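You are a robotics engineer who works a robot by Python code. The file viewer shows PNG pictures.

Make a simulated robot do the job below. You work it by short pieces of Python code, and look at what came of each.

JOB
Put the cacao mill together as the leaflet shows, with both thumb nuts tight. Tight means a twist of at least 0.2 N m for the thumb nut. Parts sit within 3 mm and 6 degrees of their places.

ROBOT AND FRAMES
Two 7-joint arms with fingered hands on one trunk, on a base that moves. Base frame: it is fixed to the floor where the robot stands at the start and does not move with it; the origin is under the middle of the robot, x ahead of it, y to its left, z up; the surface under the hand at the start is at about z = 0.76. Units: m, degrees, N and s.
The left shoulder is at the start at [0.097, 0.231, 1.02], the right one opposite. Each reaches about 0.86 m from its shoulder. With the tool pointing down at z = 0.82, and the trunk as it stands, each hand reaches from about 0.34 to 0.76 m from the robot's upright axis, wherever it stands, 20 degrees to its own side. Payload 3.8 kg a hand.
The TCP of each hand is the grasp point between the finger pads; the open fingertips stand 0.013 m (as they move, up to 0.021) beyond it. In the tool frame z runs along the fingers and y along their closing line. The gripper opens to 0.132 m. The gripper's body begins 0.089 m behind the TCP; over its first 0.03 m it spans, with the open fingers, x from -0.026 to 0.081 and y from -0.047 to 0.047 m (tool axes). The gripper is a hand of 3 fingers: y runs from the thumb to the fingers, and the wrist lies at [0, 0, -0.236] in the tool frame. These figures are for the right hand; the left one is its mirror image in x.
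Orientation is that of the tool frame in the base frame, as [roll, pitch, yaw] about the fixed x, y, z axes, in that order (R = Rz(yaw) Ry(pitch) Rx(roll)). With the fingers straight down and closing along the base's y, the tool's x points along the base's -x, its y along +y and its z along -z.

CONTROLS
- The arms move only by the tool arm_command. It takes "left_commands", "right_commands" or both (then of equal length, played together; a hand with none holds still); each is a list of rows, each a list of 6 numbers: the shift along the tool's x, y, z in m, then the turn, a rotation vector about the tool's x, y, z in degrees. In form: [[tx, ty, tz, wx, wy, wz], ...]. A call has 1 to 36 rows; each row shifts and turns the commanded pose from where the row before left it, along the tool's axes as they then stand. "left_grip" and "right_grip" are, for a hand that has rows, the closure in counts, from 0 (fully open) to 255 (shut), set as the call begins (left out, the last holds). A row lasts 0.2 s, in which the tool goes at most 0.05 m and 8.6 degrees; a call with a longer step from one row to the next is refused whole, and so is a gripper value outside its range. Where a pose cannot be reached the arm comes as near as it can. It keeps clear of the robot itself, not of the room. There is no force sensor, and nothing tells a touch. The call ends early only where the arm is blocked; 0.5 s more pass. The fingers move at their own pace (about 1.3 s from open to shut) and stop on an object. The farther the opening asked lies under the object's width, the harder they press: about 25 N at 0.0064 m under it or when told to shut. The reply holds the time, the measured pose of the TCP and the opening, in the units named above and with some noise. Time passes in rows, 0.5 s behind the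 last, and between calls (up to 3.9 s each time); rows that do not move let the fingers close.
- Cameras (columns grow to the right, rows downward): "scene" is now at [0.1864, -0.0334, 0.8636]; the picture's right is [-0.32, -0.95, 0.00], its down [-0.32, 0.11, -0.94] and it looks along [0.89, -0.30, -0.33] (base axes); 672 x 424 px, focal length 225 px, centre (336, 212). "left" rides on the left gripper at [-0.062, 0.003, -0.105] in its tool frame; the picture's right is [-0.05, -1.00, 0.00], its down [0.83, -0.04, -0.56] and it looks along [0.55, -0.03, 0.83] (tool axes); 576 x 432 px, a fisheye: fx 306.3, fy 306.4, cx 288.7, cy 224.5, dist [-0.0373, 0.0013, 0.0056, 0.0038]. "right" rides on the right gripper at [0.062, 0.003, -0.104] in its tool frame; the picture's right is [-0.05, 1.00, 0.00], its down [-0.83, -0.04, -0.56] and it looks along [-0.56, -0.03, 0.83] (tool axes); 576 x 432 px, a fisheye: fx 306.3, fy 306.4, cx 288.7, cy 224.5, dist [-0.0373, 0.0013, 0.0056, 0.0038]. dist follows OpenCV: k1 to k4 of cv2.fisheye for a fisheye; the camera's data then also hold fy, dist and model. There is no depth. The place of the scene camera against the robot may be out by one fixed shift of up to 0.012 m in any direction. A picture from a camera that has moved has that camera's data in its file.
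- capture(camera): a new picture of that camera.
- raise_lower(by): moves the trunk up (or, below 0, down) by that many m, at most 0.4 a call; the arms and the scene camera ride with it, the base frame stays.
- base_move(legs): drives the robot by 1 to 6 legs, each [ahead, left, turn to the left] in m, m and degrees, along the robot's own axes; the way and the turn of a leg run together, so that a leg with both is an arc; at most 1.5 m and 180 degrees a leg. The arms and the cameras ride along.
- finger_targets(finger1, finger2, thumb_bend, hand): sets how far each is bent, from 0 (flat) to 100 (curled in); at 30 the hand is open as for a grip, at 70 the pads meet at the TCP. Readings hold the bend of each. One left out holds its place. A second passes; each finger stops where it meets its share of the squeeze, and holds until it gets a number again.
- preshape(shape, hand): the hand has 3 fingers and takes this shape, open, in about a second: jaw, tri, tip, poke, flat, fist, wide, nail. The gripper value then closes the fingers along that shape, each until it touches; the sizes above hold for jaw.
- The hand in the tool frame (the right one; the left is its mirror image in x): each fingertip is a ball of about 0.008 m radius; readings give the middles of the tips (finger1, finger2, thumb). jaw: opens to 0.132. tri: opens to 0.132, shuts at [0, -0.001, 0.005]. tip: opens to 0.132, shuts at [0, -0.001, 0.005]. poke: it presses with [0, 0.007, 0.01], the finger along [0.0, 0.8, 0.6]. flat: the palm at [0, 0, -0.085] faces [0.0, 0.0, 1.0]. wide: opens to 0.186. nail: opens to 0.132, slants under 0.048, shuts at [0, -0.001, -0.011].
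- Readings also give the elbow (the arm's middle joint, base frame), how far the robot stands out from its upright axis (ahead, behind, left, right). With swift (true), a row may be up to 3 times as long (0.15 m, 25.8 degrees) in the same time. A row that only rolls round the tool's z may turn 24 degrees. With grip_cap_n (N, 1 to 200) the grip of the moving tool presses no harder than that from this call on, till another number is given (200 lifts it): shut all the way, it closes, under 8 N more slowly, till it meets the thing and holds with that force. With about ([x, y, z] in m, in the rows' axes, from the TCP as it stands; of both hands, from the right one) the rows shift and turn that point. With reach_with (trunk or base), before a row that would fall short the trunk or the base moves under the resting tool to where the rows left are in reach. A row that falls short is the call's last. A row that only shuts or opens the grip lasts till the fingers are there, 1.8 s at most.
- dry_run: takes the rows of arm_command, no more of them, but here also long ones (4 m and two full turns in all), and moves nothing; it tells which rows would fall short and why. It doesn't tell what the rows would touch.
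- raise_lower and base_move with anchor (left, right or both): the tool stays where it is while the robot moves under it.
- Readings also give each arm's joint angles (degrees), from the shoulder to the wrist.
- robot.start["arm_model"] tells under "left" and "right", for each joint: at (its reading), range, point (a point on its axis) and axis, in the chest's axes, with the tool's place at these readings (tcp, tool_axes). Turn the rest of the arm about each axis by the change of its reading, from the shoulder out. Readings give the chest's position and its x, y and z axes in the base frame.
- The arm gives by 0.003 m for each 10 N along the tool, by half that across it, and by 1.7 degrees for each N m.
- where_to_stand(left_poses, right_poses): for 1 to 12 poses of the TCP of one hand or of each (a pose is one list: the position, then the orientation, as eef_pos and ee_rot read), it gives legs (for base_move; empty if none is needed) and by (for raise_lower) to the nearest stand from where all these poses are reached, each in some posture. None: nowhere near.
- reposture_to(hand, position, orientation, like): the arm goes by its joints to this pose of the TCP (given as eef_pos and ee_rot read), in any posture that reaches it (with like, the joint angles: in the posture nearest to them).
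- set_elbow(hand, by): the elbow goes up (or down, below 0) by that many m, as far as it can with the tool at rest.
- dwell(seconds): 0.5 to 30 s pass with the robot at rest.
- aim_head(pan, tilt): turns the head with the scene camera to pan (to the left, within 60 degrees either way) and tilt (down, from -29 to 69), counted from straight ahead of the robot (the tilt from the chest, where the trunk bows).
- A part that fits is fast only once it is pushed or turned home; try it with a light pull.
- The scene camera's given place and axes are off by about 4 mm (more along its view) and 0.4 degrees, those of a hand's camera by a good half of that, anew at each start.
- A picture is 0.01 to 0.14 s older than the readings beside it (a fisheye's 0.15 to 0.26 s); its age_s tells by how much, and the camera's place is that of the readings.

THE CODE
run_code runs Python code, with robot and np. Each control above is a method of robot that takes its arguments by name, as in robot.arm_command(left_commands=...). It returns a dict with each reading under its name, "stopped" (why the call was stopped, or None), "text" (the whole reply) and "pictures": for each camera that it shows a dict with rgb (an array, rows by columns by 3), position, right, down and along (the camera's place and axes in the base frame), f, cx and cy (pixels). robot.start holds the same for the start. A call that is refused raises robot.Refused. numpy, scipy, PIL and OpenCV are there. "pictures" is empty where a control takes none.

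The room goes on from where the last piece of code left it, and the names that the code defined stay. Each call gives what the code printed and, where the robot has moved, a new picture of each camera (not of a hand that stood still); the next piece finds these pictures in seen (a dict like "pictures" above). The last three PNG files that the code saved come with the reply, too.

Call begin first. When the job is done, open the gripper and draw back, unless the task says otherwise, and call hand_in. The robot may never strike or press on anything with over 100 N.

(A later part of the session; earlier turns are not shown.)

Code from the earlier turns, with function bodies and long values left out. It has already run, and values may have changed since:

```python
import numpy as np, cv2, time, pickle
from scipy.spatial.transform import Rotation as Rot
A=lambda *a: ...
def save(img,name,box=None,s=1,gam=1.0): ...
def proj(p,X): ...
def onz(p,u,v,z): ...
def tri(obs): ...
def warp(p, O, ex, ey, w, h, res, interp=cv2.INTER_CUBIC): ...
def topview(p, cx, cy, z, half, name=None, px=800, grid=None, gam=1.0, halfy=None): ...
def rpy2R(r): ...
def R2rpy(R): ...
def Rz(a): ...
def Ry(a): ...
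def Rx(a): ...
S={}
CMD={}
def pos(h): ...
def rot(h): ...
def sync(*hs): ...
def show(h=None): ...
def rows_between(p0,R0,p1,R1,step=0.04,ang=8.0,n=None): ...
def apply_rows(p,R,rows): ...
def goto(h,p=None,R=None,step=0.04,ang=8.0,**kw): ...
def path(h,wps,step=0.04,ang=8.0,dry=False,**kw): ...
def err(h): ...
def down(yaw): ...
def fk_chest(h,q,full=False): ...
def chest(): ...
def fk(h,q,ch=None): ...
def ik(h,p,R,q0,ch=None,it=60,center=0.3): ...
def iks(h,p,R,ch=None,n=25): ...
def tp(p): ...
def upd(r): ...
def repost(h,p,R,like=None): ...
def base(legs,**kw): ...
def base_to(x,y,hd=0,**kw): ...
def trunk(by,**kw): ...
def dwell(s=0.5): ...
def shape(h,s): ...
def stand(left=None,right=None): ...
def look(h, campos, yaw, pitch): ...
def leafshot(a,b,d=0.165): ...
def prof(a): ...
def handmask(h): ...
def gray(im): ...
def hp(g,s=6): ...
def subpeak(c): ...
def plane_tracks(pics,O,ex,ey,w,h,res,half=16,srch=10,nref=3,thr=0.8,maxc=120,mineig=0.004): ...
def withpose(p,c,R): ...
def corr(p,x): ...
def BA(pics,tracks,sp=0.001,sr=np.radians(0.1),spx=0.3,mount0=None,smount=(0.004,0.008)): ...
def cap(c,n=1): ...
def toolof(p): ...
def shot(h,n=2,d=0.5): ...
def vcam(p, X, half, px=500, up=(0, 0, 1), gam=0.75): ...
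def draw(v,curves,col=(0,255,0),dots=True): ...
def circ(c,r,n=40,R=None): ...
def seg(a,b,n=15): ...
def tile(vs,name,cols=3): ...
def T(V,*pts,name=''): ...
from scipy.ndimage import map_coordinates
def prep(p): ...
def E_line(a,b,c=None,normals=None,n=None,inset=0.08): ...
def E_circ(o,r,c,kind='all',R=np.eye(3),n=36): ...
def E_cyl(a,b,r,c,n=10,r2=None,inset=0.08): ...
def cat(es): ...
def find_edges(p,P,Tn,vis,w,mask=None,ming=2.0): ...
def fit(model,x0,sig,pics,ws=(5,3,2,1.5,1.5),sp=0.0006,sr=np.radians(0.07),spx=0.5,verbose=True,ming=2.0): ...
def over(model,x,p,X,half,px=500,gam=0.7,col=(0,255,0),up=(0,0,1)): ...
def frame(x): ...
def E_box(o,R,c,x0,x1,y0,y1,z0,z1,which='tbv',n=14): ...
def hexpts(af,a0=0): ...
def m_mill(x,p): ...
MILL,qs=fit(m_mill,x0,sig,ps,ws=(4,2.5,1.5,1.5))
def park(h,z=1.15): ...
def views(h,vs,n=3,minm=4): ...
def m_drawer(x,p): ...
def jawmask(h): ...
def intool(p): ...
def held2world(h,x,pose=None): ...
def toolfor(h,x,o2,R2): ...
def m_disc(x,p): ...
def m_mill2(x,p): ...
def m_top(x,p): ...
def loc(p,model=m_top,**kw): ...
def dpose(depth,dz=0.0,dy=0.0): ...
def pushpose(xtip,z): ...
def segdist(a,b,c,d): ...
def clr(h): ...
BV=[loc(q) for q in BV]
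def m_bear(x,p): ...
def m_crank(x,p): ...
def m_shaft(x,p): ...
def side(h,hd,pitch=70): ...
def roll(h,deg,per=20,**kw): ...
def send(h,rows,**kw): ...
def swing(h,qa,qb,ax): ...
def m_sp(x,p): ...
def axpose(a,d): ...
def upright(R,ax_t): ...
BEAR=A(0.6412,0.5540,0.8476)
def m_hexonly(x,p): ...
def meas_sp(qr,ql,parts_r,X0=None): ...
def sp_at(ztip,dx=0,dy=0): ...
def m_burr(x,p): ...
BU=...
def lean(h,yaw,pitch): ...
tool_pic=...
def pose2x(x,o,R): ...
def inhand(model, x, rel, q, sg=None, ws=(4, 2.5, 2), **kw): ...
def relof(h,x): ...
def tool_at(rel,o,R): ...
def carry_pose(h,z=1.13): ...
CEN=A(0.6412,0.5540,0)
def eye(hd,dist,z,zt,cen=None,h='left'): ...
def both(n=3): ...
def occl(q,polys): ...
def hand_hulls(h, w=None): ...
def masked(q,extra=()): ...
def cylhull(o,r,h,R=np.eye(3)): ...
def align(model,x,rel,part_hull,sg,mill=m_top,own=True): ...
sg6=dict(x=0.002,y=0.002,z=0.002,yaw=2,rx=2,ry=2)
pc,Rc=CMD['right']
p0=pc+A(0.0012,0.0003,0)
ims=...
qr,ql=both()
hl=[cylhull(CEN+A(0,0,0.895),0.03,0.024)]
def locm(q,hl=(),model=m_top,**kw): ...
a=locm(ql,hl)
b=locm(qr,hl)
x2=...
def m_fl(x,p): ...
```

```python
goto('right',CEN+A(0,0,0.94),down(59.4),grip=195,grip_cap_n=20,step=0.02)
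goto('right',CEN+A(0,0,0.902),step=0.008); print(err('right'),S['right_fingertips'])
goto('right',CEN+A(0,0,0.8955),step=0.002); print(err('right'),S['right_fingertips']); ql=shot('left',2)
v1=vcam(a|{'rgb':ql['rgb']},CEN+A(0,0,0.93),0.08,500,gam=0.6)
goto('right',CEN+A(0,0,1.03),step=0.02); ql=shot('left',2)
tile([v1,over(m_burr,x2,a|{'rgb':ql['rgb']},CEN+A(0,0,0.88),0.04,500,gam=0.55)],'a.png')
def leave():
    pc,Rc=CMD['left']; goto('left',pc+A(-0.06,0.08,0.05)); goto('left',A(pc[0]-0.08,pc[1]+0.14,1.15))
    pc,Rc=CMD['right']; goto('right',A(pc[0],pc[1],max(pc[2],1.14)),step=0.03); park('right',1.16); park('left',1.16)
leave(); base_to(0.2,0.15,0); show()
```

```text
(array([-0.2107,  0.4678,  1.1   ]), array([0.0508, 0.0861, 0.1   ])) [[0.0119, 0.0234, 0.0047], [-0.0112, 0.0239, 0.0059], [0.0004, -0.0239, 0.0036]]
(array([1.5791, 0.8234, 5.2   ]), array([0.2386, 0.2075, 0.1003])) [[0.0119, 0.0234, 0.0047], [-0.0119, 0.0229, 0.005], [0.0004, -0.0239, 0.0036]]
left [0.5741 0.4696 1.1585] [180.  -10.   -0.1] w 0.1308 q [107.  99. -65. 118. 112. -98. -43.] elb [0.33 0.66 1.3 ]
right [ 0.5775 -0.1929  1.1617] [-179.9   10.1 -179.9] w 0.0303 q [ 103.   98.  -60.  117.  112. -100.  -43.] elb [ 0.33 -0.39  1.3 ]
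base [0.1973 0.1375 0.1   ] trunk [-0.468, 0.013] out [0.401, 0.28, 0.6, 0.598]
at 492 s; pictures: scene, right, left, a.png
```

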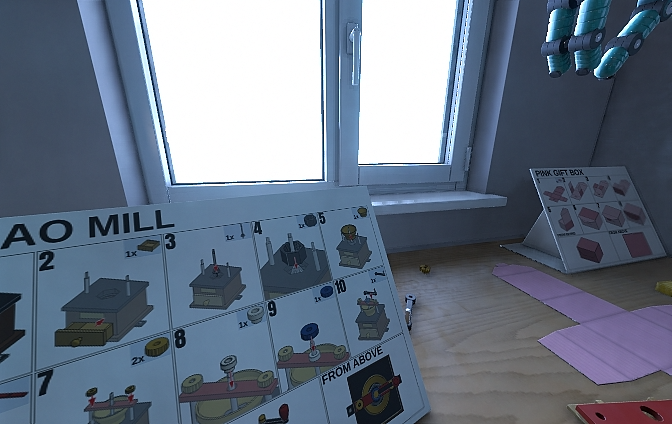

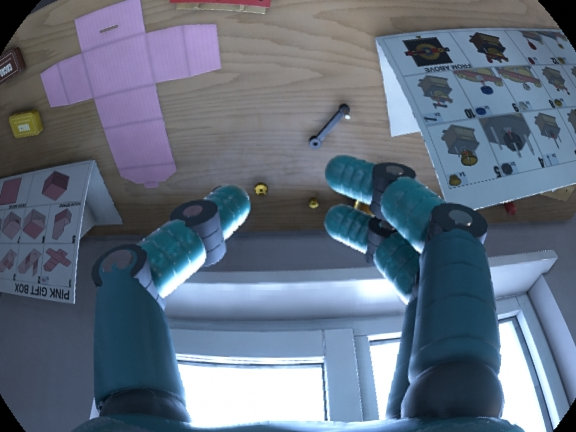

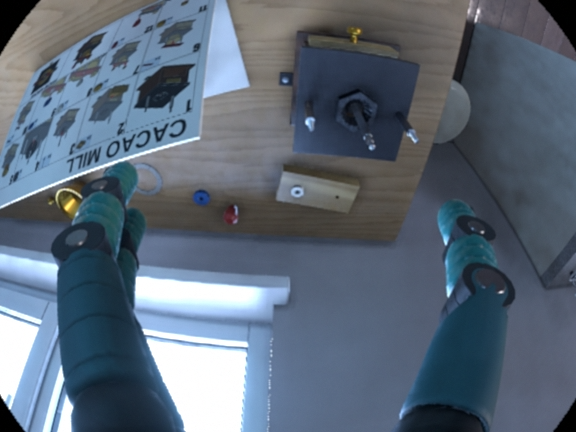

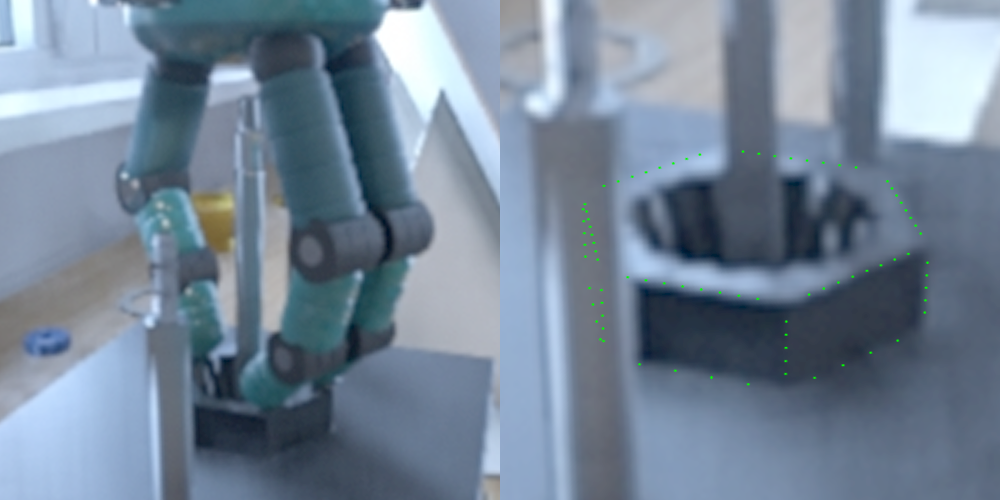

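```python
base_to(0.215,-0.03,0); trunk(-0.05,anchor='both'); send('right',[[0]*6],grip=0,grip_cap_n=20)
goto('right',A(0.68,-0.25,1.05),lean('right',30,10))
RV=views('right',[((0.75,-0.19,0.98),45,42),((0.80,-0.21,0.90),65,28),((0.80,-0.12,1.03),45,62)]); print(clr('right'))
for q in RV: masked(q)
V=[vcam(q,(0.875,-0.03,0.79),0.075,500,gam=0.55) for q in RV]; tile(V,'a.png')
```

```text
[np.float64(0.276), np.float64(0.179), np.float64(0.145)]
at 505 s; pictures: scene, right, left, a.png
```

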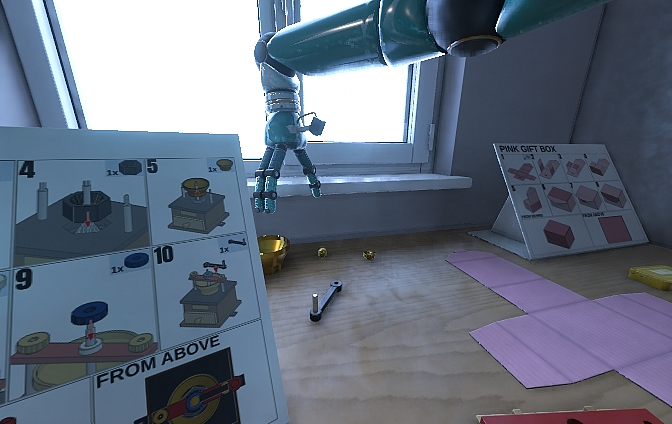

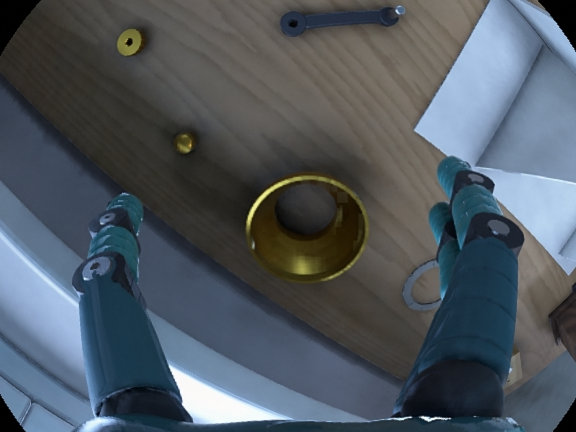

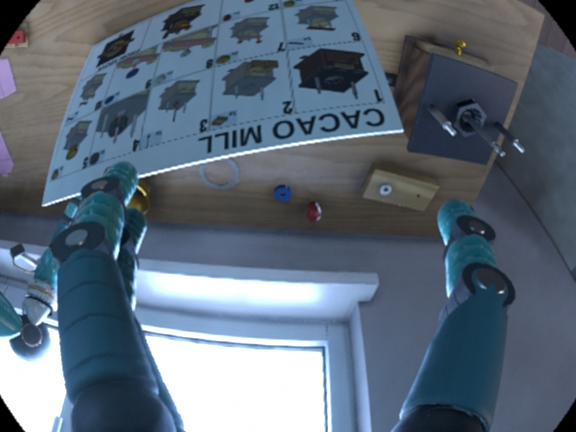

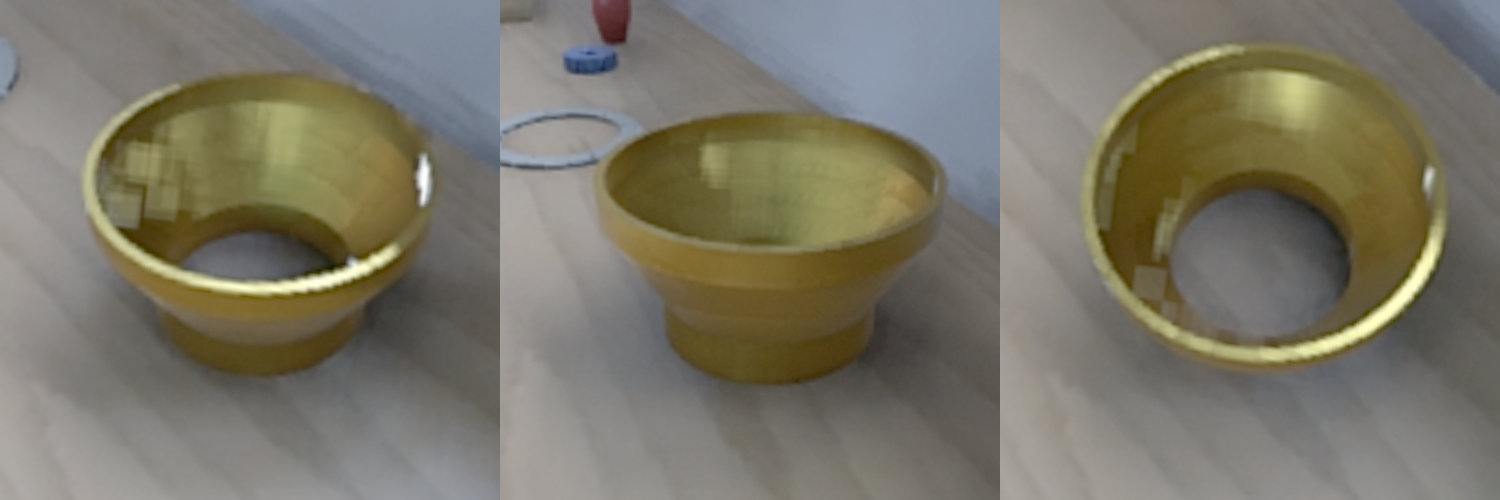

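```python
c=T(V,(260,182),(771,181),(1265,200),name='rim centre')
def m_hop(x,p):
    c=p['position']; o,R=frame(x); ez=R[:,2]; es=[]
    k=p.get('hk','RIBLN')
    if 'R' in k: es+=[E_circ(o,x['R'],c,'all',R,60)]
    if 'I' in k: es+=[E_circ(o,x['Ri'],c,'all',R,60)]
    if 'B' in k: es+=[E_circ(o-ez*x['hr'],x['R'],c,'near',R,40)]
    if 'L' in k:
        es+=[E_circ(o-ez*x['H'],x['r'],c,'near',R,40)]+E_cyl(o-ez*x['H'],o-ez*(x['H']-0.01),x['r'],c,4)
    if 'N' in k: es+=[E_circ(o-ez*x['H'],x['ri'],c,'far',R,40)]
    return es
RV[0]['hk']='RIL'; RV[1]['hk']='RIBL'; RV[2]['hk']='RIN'
HO,qs=fit(m_hop,dict(x=c[0],y=c[1],z=c[2],R=0.049,Ri=0.046,hr=0.009,H=c[2]-0.762,r=0.033,ri=0.03),dict(x=0.002,y=0.002,z=0.002,R=0.002,Ri=0.002,hr=0.002,H=0.003,r=0.002,ri=0.002),RV,ws=(4,3,2,1.5))
tile([over(m_hop,HO,q,c-A(0,0,0.02),0.062,500,gam=0.55) for q in qs],'a.png')
```

```text
rim centre [ 0.8819 -0.0276  0.8106] [[3.6, 1.6], [-2.4, -0.6], [-1.3, -1.6]]
x=0.8820(0.0006) y=-0.0271(0.0008) z=0.8110(0.0008) R=0.0491(0.0002) Ri=0.0452(0.0002) hr=0.0067(0.0002) H=0.0488(0.0003) r=0.0335(0.0002) ri=0.0301(0.0002)
  views: ['121/0.71', '114/0.46', '123/0.56'] dpos mm [1.2 0.4 1. ]
at 505 s; pictures: a.png
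```

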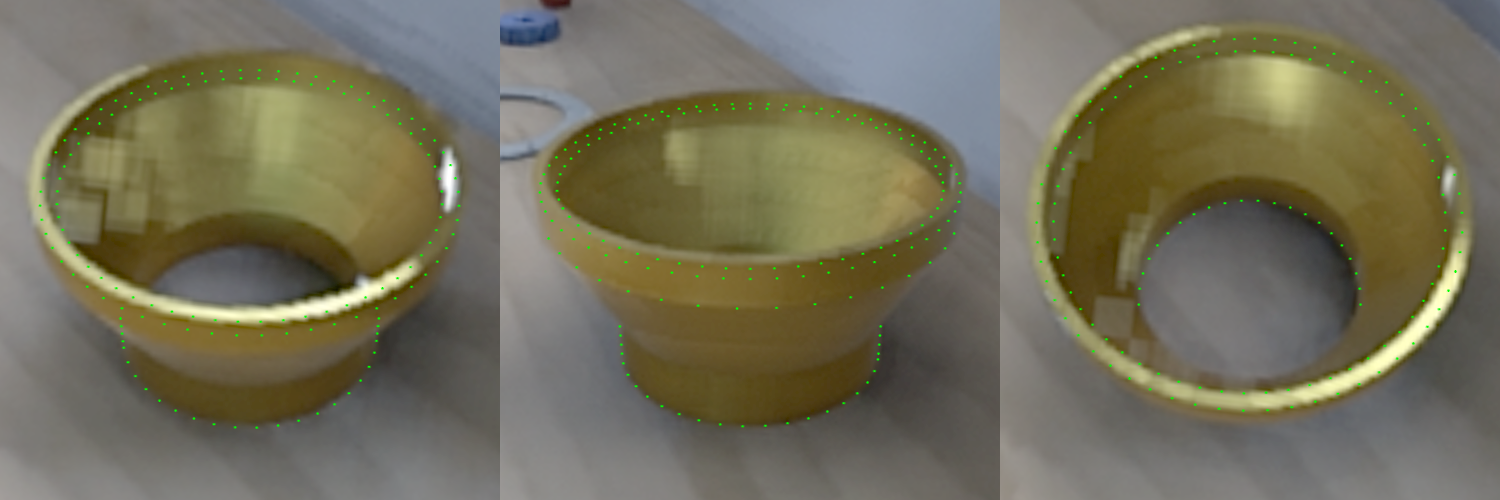

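```python
HO,qs=fit(m_hop,dict(HO,z=0.8143,R=0.0495,Ri=0.0468,hr=0.0105,H=0.052),dict(x=0.002,y=0.002,z=0.002,R=0.002,Ri=0.002,hr=0.002,H=0.003,r=0.002,ri=0.002),RV,ws=(2.5,2,1.5))
tile([over(m_hop,HO,q,c-A(0,0,0.02),0.062,500,gam=0.55) for q in qs],'a.png')
```

```text
x=0.8824(0.0006) y=-0.0260(0.0008) z=0.8149(0.0008) R=0.0507(0.0002) Ri=0.0475(0.0002) hr=0.0098(0.0002) H=0.0535(0.0003) r=0.0338(0.0002) ri=0.0301(0.0002)
  views: ['135/0.22', '153/0.22', '140/0.13'] dpos mm [0.8 0.8 0.5]
at 505 s; pictures: a.png
```

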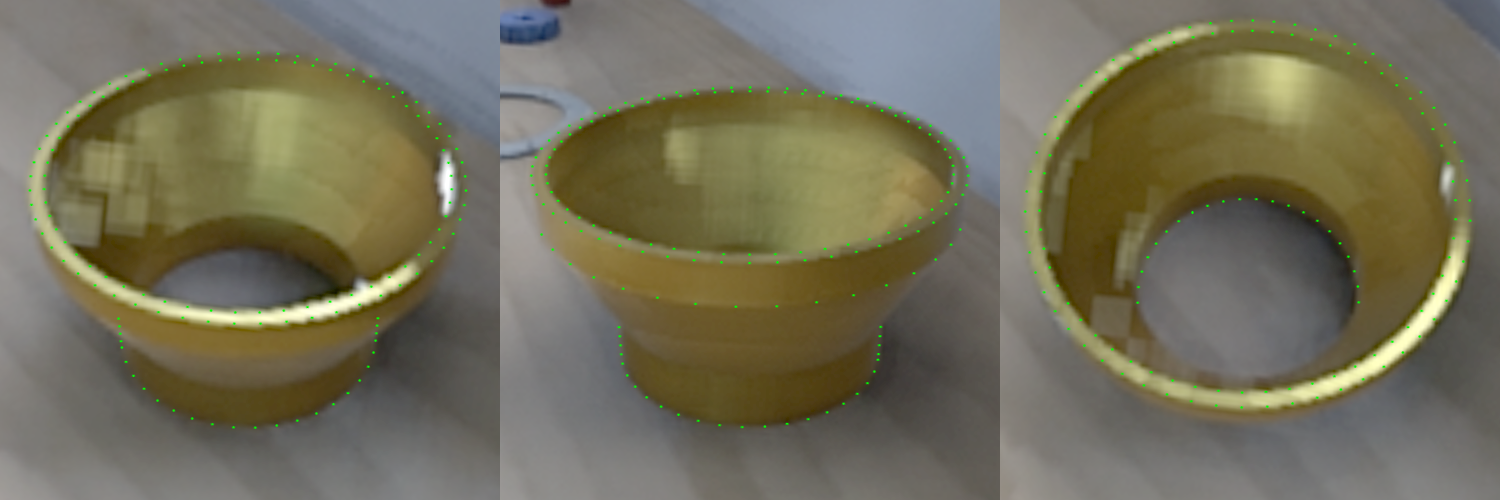

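```python
goto('right',A(0.70,-0.2,1.12),lean('right',30,0)); park('right',1.16)
base([[-0.02,0,0],[0,0,20]]); show()
Rg=lean('right',40,0); g=A(HO['x'],HO['y'],HO['z']-0.007)-Rg[:,2]*0.005
print(ik('right',g,Rg,S['right_joint angles']),ik('right',g+A(0,0,0.06),Rg,S['right_joint angles']))
path('right',[(A(0.74,-0.22,1.05),Rg),(A(0.82,-0.12,0.9),Rg),(g+A(0,0,0.045),Rg),(g,Rg)],dry=True)
```

```text
left [0.4353 0.4057 1.1596] [180.  -10.4  20.1] w 0.1308 q [ 120.  101.  -56.  116.  118. -109.  -40.] elb [0.17 0.51 1.25]
right [ 0.668  -0.2097  1.1581] [ 179.9    9.9 -159.7] w 0.1312 q [ 128.  101.  -66.  115.  117. -108.  -41.] elb [ 0.53 -0.47  1.26]
base [ 0.1967 -0.0349 20.3   ] trunk [-0.42, 0.062] out [0.404, 0.28, 0.595, 0.593]
(array([ 96.6594,  45.4872, -75.8798,  53.9515,  90.0205, -81.1307, -80.6398]), np.float64(4.771933139053763e-16), np.float64(33.86927887367858), array([ 0.6684, -0.2299,  1.0951])) (array([102.9734,  48.6385, -78.3694,  56.5907,  94.497 , -85.0764, -79.6888]), np.float64(7.106622903041295e-16), np.float64(29.923594833663543), array([ 0.6702, -0.2356,  1.1325]))
8 every row is in reach
right fingertips at the last pose, as now bent (base frame): [[0.781, -0.27, 0.807], [0.804, -0.263, 0.807], [0.842, -0.407, 0.808]]
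at 511 s; pictures: scene, right, left
```

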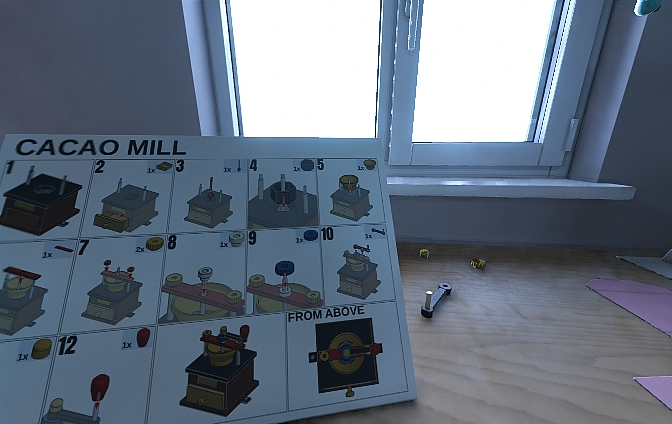

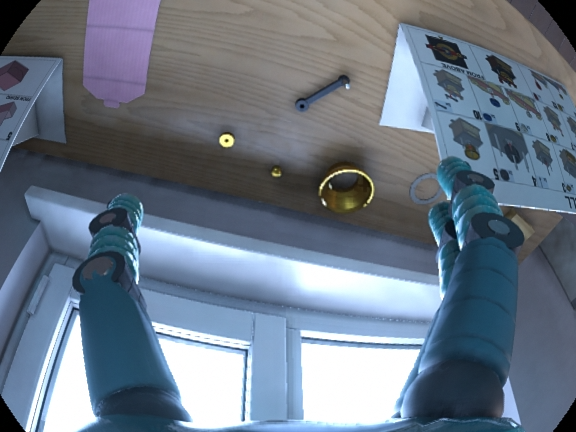

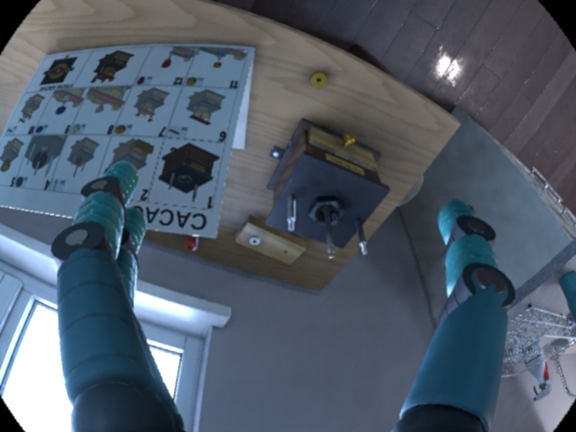

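```python
path('right',[(A(0.74,-0.22,1.05),Rg),(A(0.82,-0.12,0.9),Rg),(g+A(0,0,0.04),Rg)],step=0.03); print(clr('right'),err('right'))
q=masked(shot('right')); q['hk']='RI'
x,_=fit(m_hop,HO,dict(x=0.005,y=0.005),[tool_pic(q)],ws=(5,3,2),sp=0)
if abs(x['x']-HO['x'])<0.004 and abs(x['y']-HO['y'])<0.004:
    g=A(x['x'],x['y'],g[2]); goto('right',g,step=0.008); q=masked(shot('right')); q['hk']='RIB'
    x,_=fit(m_hop,x,dict(x=0.003,y=0.003,z=0.003),[tool_pic(q)],ws=(5,3,2),sp=0); print(g,err('right'),clr('right'))
    save(over(m_hop,x,tool_pic(q),g,0.08,600),'a.png')
```

```text
[np.float64(0.242), np.float64(0.147), np.float64(0.166)] (array([-0.0408, -0.7991,  0.3112]), array([-0. , -0. , -0.2]))
x=0.8825(0.0001) y=-0.0264(0.0001)
  views: ['93/0.72'] dpos mm 
x=0.8834(0.0001) y=-0.0261(0.0001) z=0.8140(0.0001)
  views: ['99/0.86'] dpos mm 
[ 0.8825 -0.0264  0.8129] (array([ 1.3948, -0.0082, -0.2888]), array([-0. , -0. , -0.2])) [np.float64(0.229), np.float64(0.131), np.float64(0.168)]
at 517 s; pictures: scene, right, a.png
```

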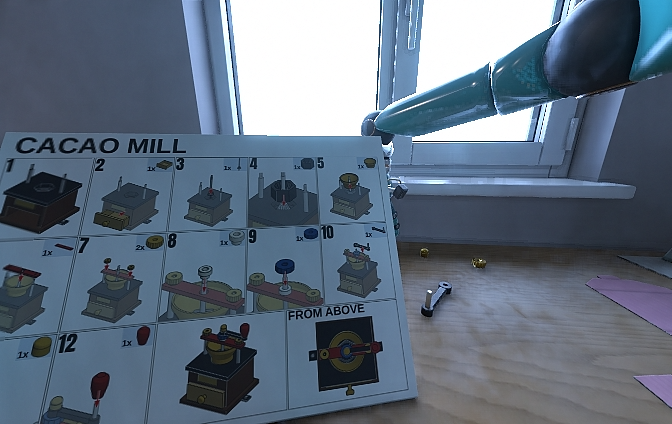

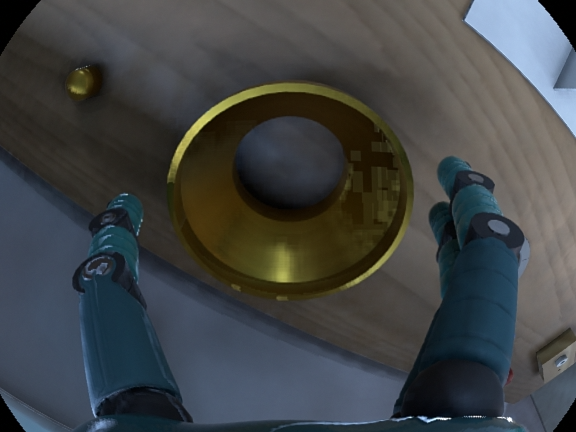

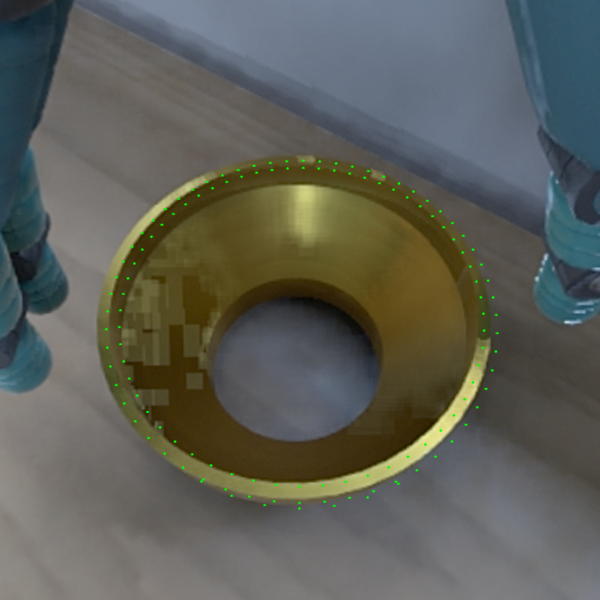

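```python
def escore(p,P,Tn,vis):
    sm=prep(p); u=proj(p,P); t=proj(p,P+1e-4*Tn)-u; t/=np.maximum(np.linalg.norm(t,axis=1),1e-9)[:,None]; nn=np.c_[-t[:,1],t[:,0]]
    H,W=sm.shape[:2]; ok=vis&(u[:,0]>3)&(u[:,0]<W-4)&(u[:,1]>3)&(u[:,1]<H-4)
    if 'mask' in p: ok&=p['mask'][np.clip(u[:,1].astype(int),0,H-1),np.clip(u[:,0].astype(int),0,W-1)]>0
    f=lambda q:np.stack([map_coordinates(sm[...,k],[q[:,1],q[:,0]],order=1,mode='nearest') for k in range(3)],-1)
    return np.sqrt(np.linalg.norm(f(u+nn)-f(u-nn),axis=1))[ok].sum()/max(ok.sum(),10)
def coarse(model,x,pics,rng=0.004,st=0.0005,keys=('x','y')):
    import itertools
    E=[cat(model(x,p)) for p in pics]; best=(-1,None); g=np.arange(-rng,rng+1e-9,st)
    for d in itertools.product(g,repeat=len(keys)):
        dv=np.zeros(3)
        for k,v in zip(keys,d): dv['xyz'.index(k)]=v
        s=sum(escore(p,e[0]+dv,e[1],e[2]) for p,e in zip(pics,E))
        if s>best[0]: best=(s,dv)
    x=dict(x); x['x']+=best[1][0]; x['y']+=best[1][1]; x['z']+=best[1][2]; return x
qq=tool_pic(q); qq['hk']='RIN'
x=coarse(m_hop,HO,[qq]); x,_=fit(m_hop,x,dict(x=0.003,y=0.003,z=0.003),[qq],ws=(2,1.5),sp=0)
save(over(m_hop,x,qq,g,0.065,500),'a.png'); print(g)
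```

```text
x=0.8826(0.0000) y=-0.0242(0.0000) z=0.8157(0.0001)
  views: ['144/0.20'] dpos mm 
[ 0.8825 -0.0264  0.8129]
at 517 s; pictures: a.png
```

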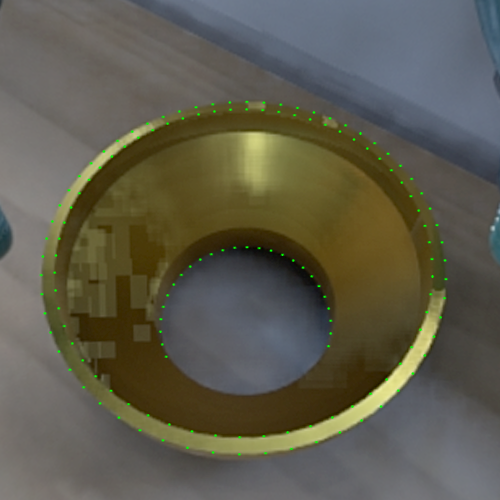

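```python
g=A(x['x'],x['y'],x['z']-0.0072+0.005); goto('right',g)
send('right',[[0]*6]*5,grip=85,grip_cap_n=20); print(S['right_width'],S['right_fingertips'])
rel=relof('right',dict(x,yaw=40))
goto('right',g+A(0,0,0.02),step=0.005); goto('right',g+A(-0.03,-0.05,0.07),step=0.02)
def m_hop2(x,p):
    c=p['position']; o,R=frame(x); ez=R[:,2]
    if p.get('own'): return [E_circ(o,x['R'],c,'all',R,60),E_circ(o,x['Ri'],c,'all',R,60),E_circ(o-ez*x['H'],x['ri'],c,'far',R,40)]
    return m_hop(x,p)
q=masked(shot('right')); q['own']=True
sg5=dict(x=0.002,y=0.002,z=0.002,rx=2,ry=2)
rel,x1,qq=inhand(m_hop2,HO,rel,q,sg5,ws=(3,2,1.5)); print(rel[0],S['right_width'])
save(over(m_hop2,x1,qq,pos('right'),0.07,500),'a.png')
```

```text
0.0915 [[0.0126, 0.0527, 0.0052], [-0.0122, 0.0516, 0.0054], [0.0, -0.0585, 0.005]]
x=0.8521(0.0001) y=-0.0742(0.0001) z=0.8860(0.0002) rx=-1.6423(0.1752) ry=0.8527(0.1583)
  views: ['74/0.60'] dpos mm 
[ 0.0004  0.0003 -0.0025] 0.0915
at 523 s; pictures: scene, right, a.png
```

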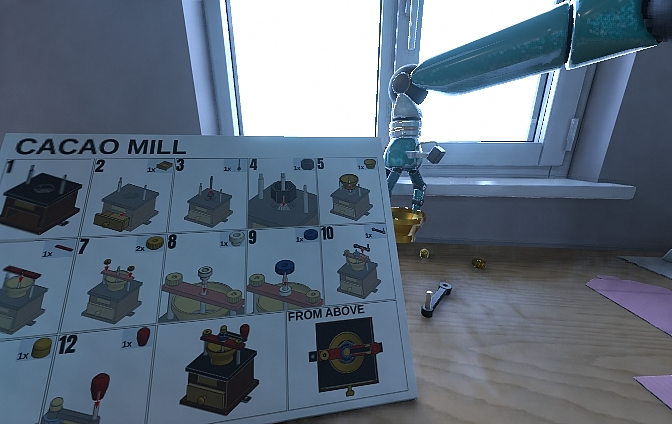

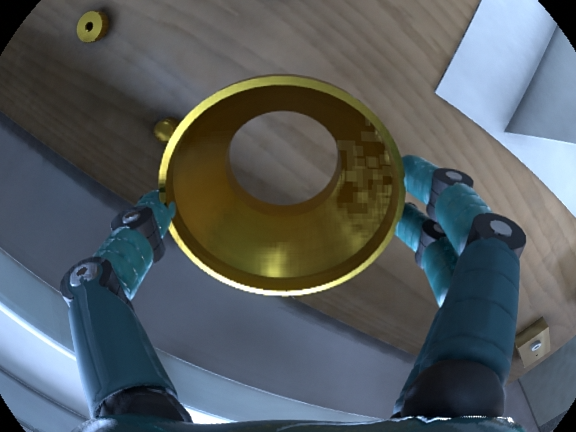

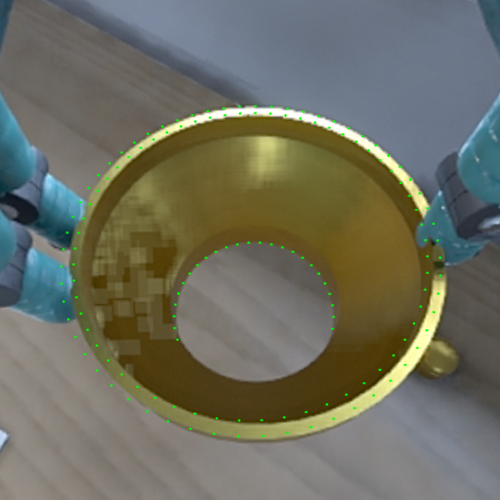

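```python
send('right',[[0]*6]*3,grip=85,grip_cap_n=11); print(S['right_width'],S['right_fingertips'])
def inhand(model,x,rel,q,sg=None,ws=(2.5,2,1.5),rng=0.003,**kw):
    pc,Rc=q['cmd']; x0=pose2x(x,pc+Rc@rel[0],Rc@rel[1]); qq=tool_pic(q)
    if rng: x0=coarse(model,x0,[qq],rng,0.0005)
    x1,_=fit(model,x0,sg or dict(x=0.002,y=0.002,z=0.002,yaw=2,rx=2,ry=2),[qq],ws=ws,sp=0,**kw)
    o,R=frame(x1); return (Rc.T@(o-pc),Rc.T@R),x1,qq
q=masked(shot('right')); q['own']=True
rel=(rel[0],CMD['right'][1].T@Rz(40))
rel,x1,qq=inhand(m_hop2,HO,rel,q,sg5,rng=0.005); print(rel[0],S['right_width'])
save(over(m_hop2,x1,qq,pos('right'),0.07,500),'a.png')
```

```text
0.0914 [[0.0126, 0.0527, 0.0052], [-0.0117, 0.0529, 0.0048], [0.0002, -0.0587, 0.0046]]
x=0.8533(0.0001) y=-0.0765(0.0001) z=0.8849(0.0001) rx=0.2311(0.0939) ry=-0.1494(0.1115)
  views: ['115/0.18'] dpos mm 
[ 0.0009 -0.0022 -0.0014] 0.0913
at 524 s; pictures: scene, a.png
```

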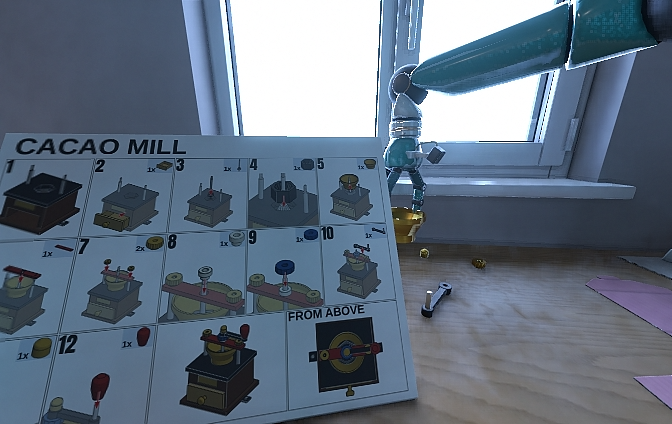

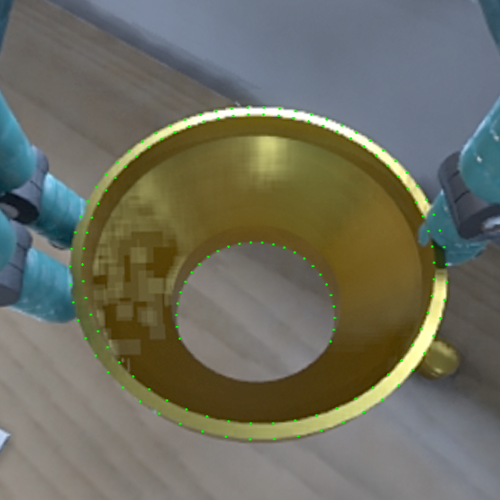

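```python
path('right',[(A(0.78,-0.2,0.98),None),(A(0.70,-0.22,1.15),None)],step=0.025)
trunk(0.05,anchor='both'); base([[-0.03,0,0],[0,0,-20]])
goto('right',carry_pose('right',1.15),lean('right',30,0),step=0.03); base_to(0.08,0.66,0); show()
q=masked(shot('right')); q['own']=True; rel,x1,qq=inhand(m_hop2,HO,rel,q,sg5); print(rel[0])
Rb=Rz(60)
pl_,Rl_=eye(-72,0.26,0.98,0.90); path('left',[(pl_+A(-0.03,0.08,0.14),Rl_),(pl_,Rl_)])
p,R=tool_at(rel,CEN+A(0,0,1.05),Rb); path('right',[(A(p[0]-0.05,p[1]-0.02,1.14),R),(p,R)],step=0.025); print(clr('right'),R2rpy(R))
qr,ql=both(); qr['own']=True; rel,x1,qq=inhand(m_hop2,HO,rel,masked(qr),sg5); print(rel[0])
V=[over(m_hop2,x1,qr,CEN+A(0,0,0.99),0.08,600),over(m_hop2,x1,ql,CEN+A(0,0,0.96),0.11,600)]
for v in V: draw(v,[seg(BEAR,BEAR+A(0,0,0.17),18)],(255,0,0))
tile(V,'a.png')
```

```text
left [0.4628 0.9736 1.1588] [180.  -10.2  -0.6] w 0.1308 q [107.  99. -65. 118. 112. -98. -43.] elb [0.22 1.17 1.3 ]
right [0.5029 0.3735 1.1504] [ 179.8    0.1 -151.3] w 0.0912 q [ 113.   81.  -74.  104.  115. -102.  -68.] elb [0.3  0.17 1.31]
base [ 0.0851  0.6481 -0.5   ] trunk [-0.467, 0.015] out [0.472, 0.28, 0.599, 0.548]
x=0.5032(0.0001) y=0.3711(0.0001) z=1.1517(0.0001) rx=0.3269(0.1011) ry=-0.1569(0.1154)
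  views: ['113/0.24'] dpos mm 
[ 0.0009 -0.0022 -0.0013]
[np.float64(0.312), np.float64(0.274), np.float64(0.168)] [-179.8731   -0.0569 -119.9998]
x=0.6411(0.0001) y=0.5538(0.0000) z=1.0500(0.0001) rx=0.0062(0.1014) ry=-1.1256(0.1190)
  views: ['107/0.20'] dpos mm 
[ 0.0011 -0.0022 -0.0013]
at 547 s; pictures: scene, right, left, a.png
```

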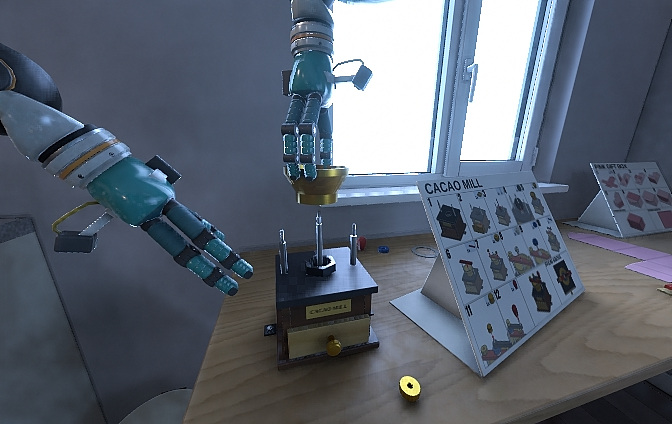

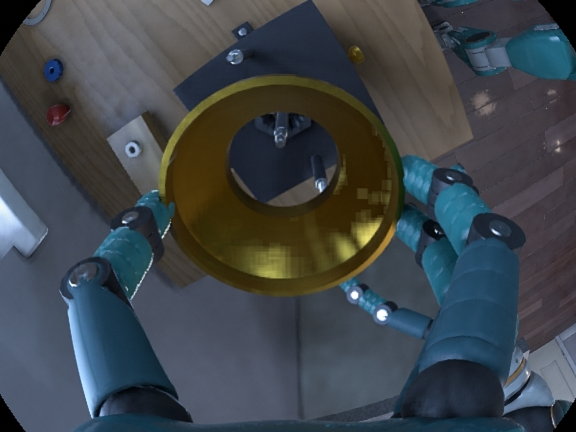

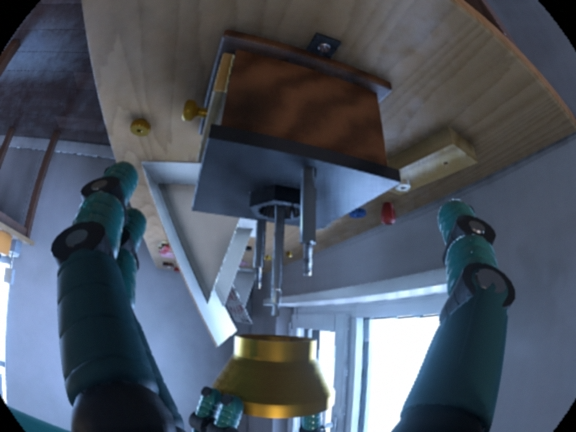

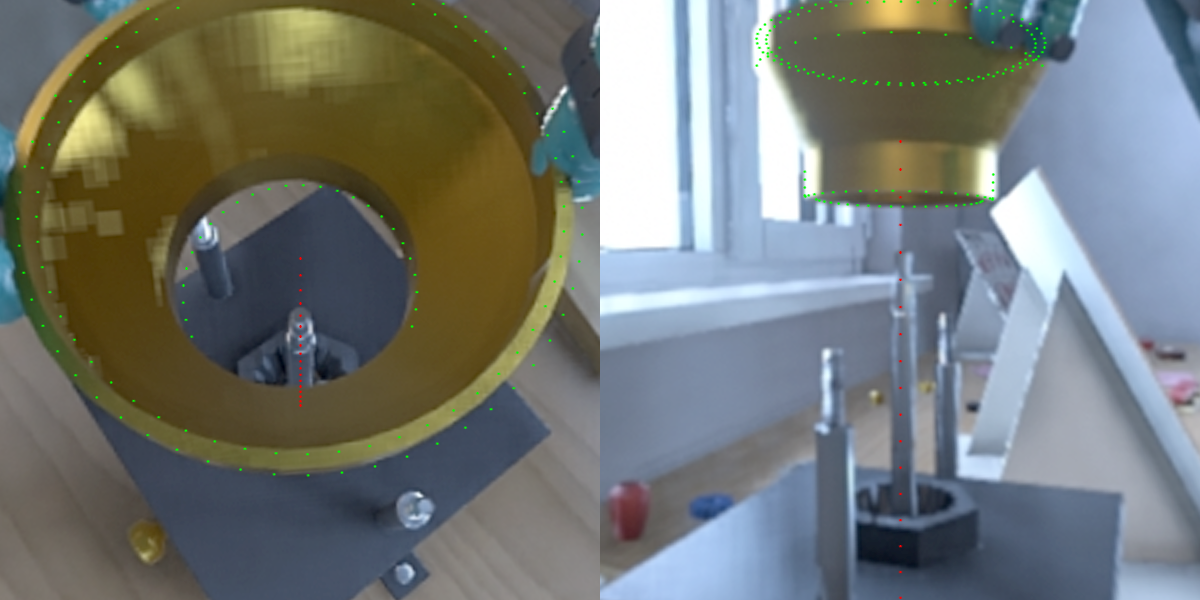

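```python
rel=(rel[0],Rot.from_matrix([rel[1],CMD['right'][1].T@Rb]).mean().as_matrix())
path('right',[tool_at(rel,CEN+A(0,0,1.035),Rb),tool_at(rel,CEN+A(0,0,0.9425),Rb)],step=0.01); print(err('right'))
qr,ql=both(); qr['own']=True; rel,x1,qq=inhand(m_hop2,HO,rel,masked(qr),sg5)
o,R=frame(x1); hl=[np.r_[cylhull(o,0.051,0.01),cylhull(o-A(0,0,0.035),0.034,0.035)]]
a=locm(ql,hl); b=locm(qr,hl); a['hk']='BL'; b['own']=True
pt,Rt=toolof(b); x0=pose2x(HO,pt+Rt@rel[0],Rt@rel[1]); print(np.round((frame(x0)[0]-CEN)*1000,2),x0['rx'],x0['ry'])
x2,_=fit(m_hop2,x0,sg5,[a,b],ws=(3,2,1.5),sp=0.0005,sr=0.0003)
o,R=frame(x2); print('neck',np.round((o-R[:,2]*HO['H']-CEN)*1000,2))
BURR=dict(BU,x=0.6413,y=0.5541,z=0.8857,yaw=59.2,rx=0,ry=0,h=0.014)
V=[]
for q,hf in((b,0.045),(a,0.06)):
    v=over(m_hop2,x2,q,CEN+A(0,0,0.895),hf,700,gam=0.6); P,Tn,vis=cat(m_burr(BURR,q)); V.append(draw(v,[P[vis]],(255,0,0)))
tile(V,'a.png')
```

```text
(array([-0.1735,  0.8336,  0.5894]), array([ 0.1553, -0.1705,  0.0005]))
x=0.6412(0.0001) y=0.5540(0.0000) z=0.9425(0.0001) rx=-0.1525(0.1004) ry=-0.4667(0.1284)
  views: ['114/0.21'] dpos mm 
[ -0.51   0.36 941.91] -0.10350579229512533 -0.7261269328616932
x=0.6408(0.0004) y=0.5547(0.0004) z=0.9415(0.0004) rx=-0.0748(0.0987) ry=-0.7312(0.1200)
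  views: ['32/0.29', '114/0.21'] dpos mm [0.5 0.5]
neck [ -0.04   1.22 887.98]
at 550 s; pictures: scene, right, a.png
```

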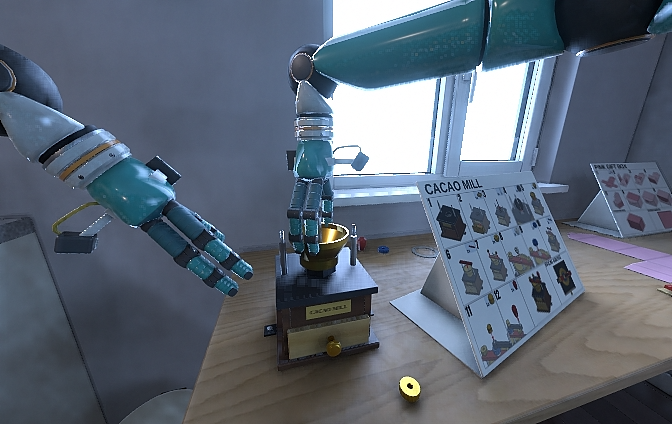

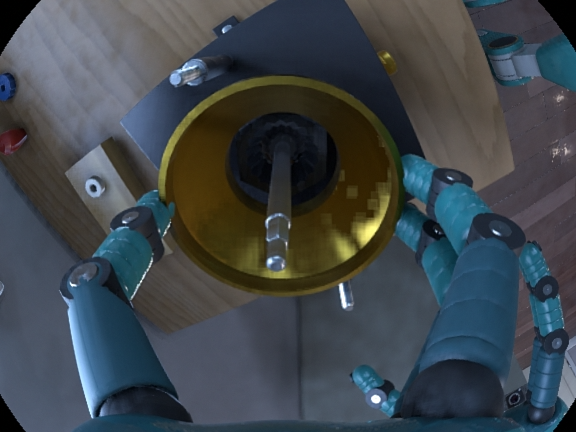

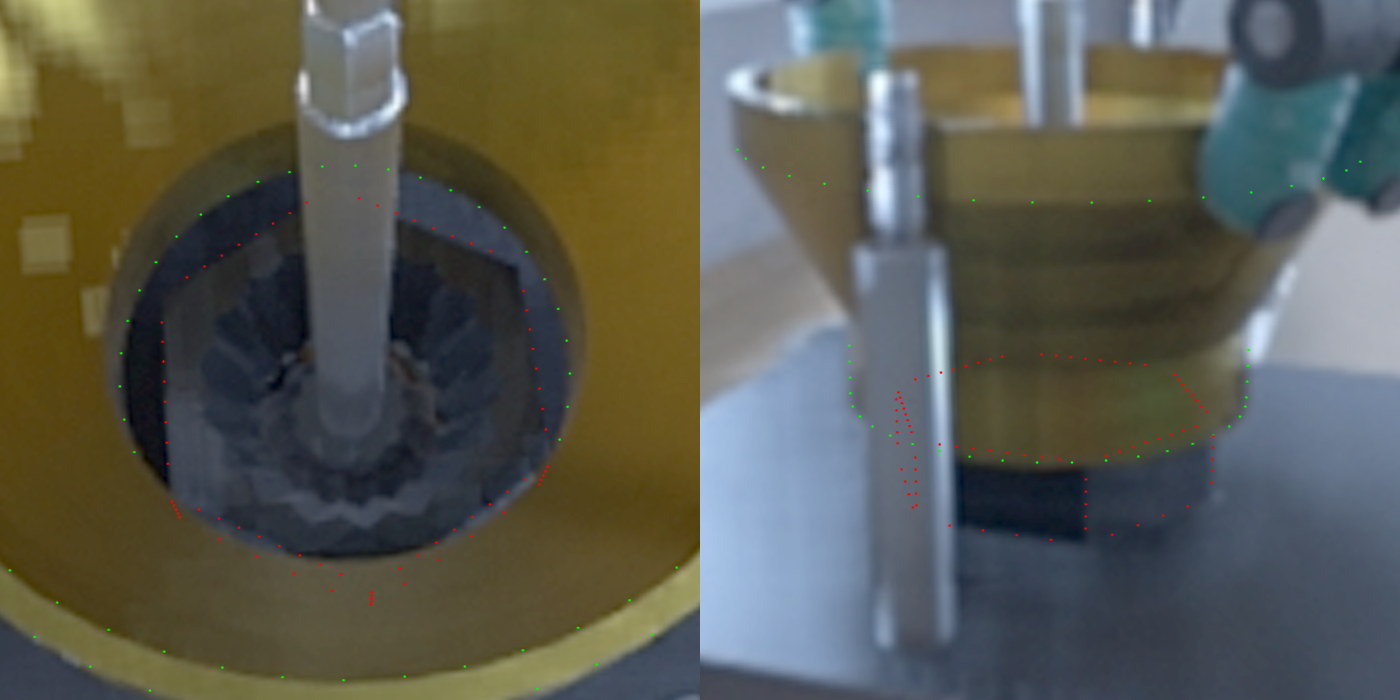

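```python
pc,Rc=CMD['right']; p0=pc+A(0.0001,-0.0011,0); goto('right',p0); ims=[]
for dz in(0.007,0.014,0.0195):
    goto('right',p0-A(0,0,dz),step=0.002); qr=shot('right',2); ql=cap('left',2); print(dz,err('right'),S['right_width'])
    qr['own']=True; r2,x1,qq=inhand(m_hop2,HO,rel,masked(qr),sg5,verbose=False); print('  in hand',r2[0]*1000)
    ims+=[vcam(a|{'rgb':ql['rgb']},CEN+A(0,0,0.9),0.06,450,gam=0.6)]
    if err('right')[0][2]>3.5: break
tile(ims,'a.png')
```

```text
0.007 (array([-0.1675,  1.653 ,  0.3894]), array([ 0.1553, -0.1705,  0.0005])) 0.0915
  in hand [ 1.0855 -2.1695 -1.2677]
0.014 (array([-1.1611,  1.1706,  0.4894]), array([ 0.1553, -0.1705,  0.0005])) 0.0915
  in hand [ 1.0651 -2.1946 -1.104 ]
0.0195 (array([-0.2796, -0.3136,  2.8894]), array([ 0.3287, -0.2702,  0.1004])) 0.0915
  in hand [ 1.1465 -2.0817 -2.0461]
at 555 s; pictures: scene, right, a.png
```

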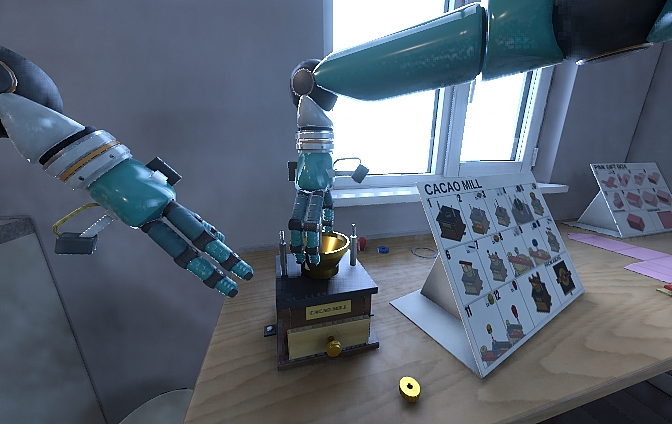

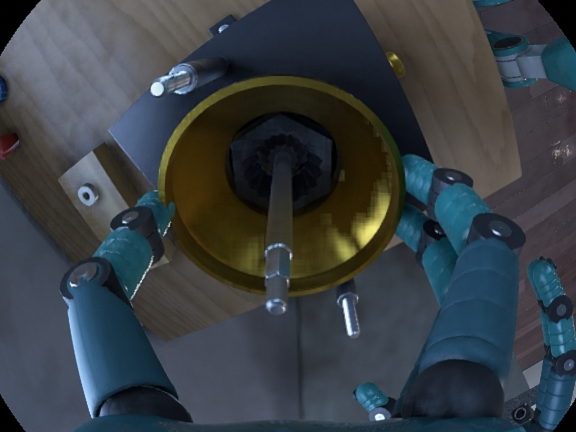

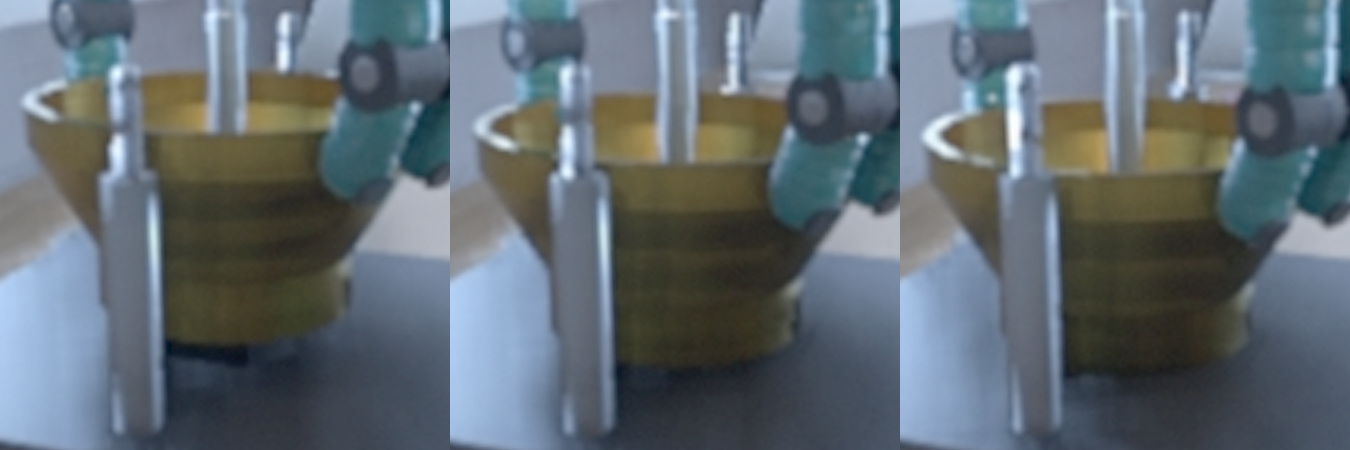

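```python
goto('right',p0-A(0,0,0.021),step=0.002); print(err('right')); goto('right',p0-A(0,0,0.017),step=0.002)
send('right',[[0]*6]*2,grip=85,grip_cap_n=4); send('right',[[0]*6]*3,grip=20)
goto('right',p0+A(0,0,0.075),step=0.015); send('right',[[0]*6],grip=0,grip_cap_n=20)
qr,ql=both(); hl=[np.r_[cylhull(CEN+A(0,0,0.9255),0.051,0.01),cylhull(CEN+A(0,0,0.89),0.034,0.02)]]
W=[locm(qr,hl),locm(ql,hl)]
W+=[locm(q,hl) for q in views('right',[((0.50,0.554,1.06),0,42),((0.56,0.64,1.08),-45,50)])]
for q in W: q['hk']='RI'
x2,_=fit(m_hop,dict(HO,x=CEN[0],y=CEN[1],z=0.9252,rx=0,ry=0),sg5,W,ws=(3,2,1.5),sp=0.0003,sr=0.0003)
V=[vcam(q,CEN+A(0,0,0.945),0.085,600,gam=0.6) for q in W]; tile(V,'a.png',2)
```

```text
(array([-0.2796, -0.3136,  4.2894]), array([ 0.2788, -0.3568,  0.1011]))
x=0.6406(0.0002) y=0.5541(0.0002) z=0.9267(0.0002) rx=0.0485(0.0787) ry=0.0083(0.0798)
  views: ['119/0.17', '118/0.49', '57/0.22', '118/0.18'] dpos mm [1.3 0.8 0.5 0.2]
at 566 s; pictures: scene, right, a.png
```

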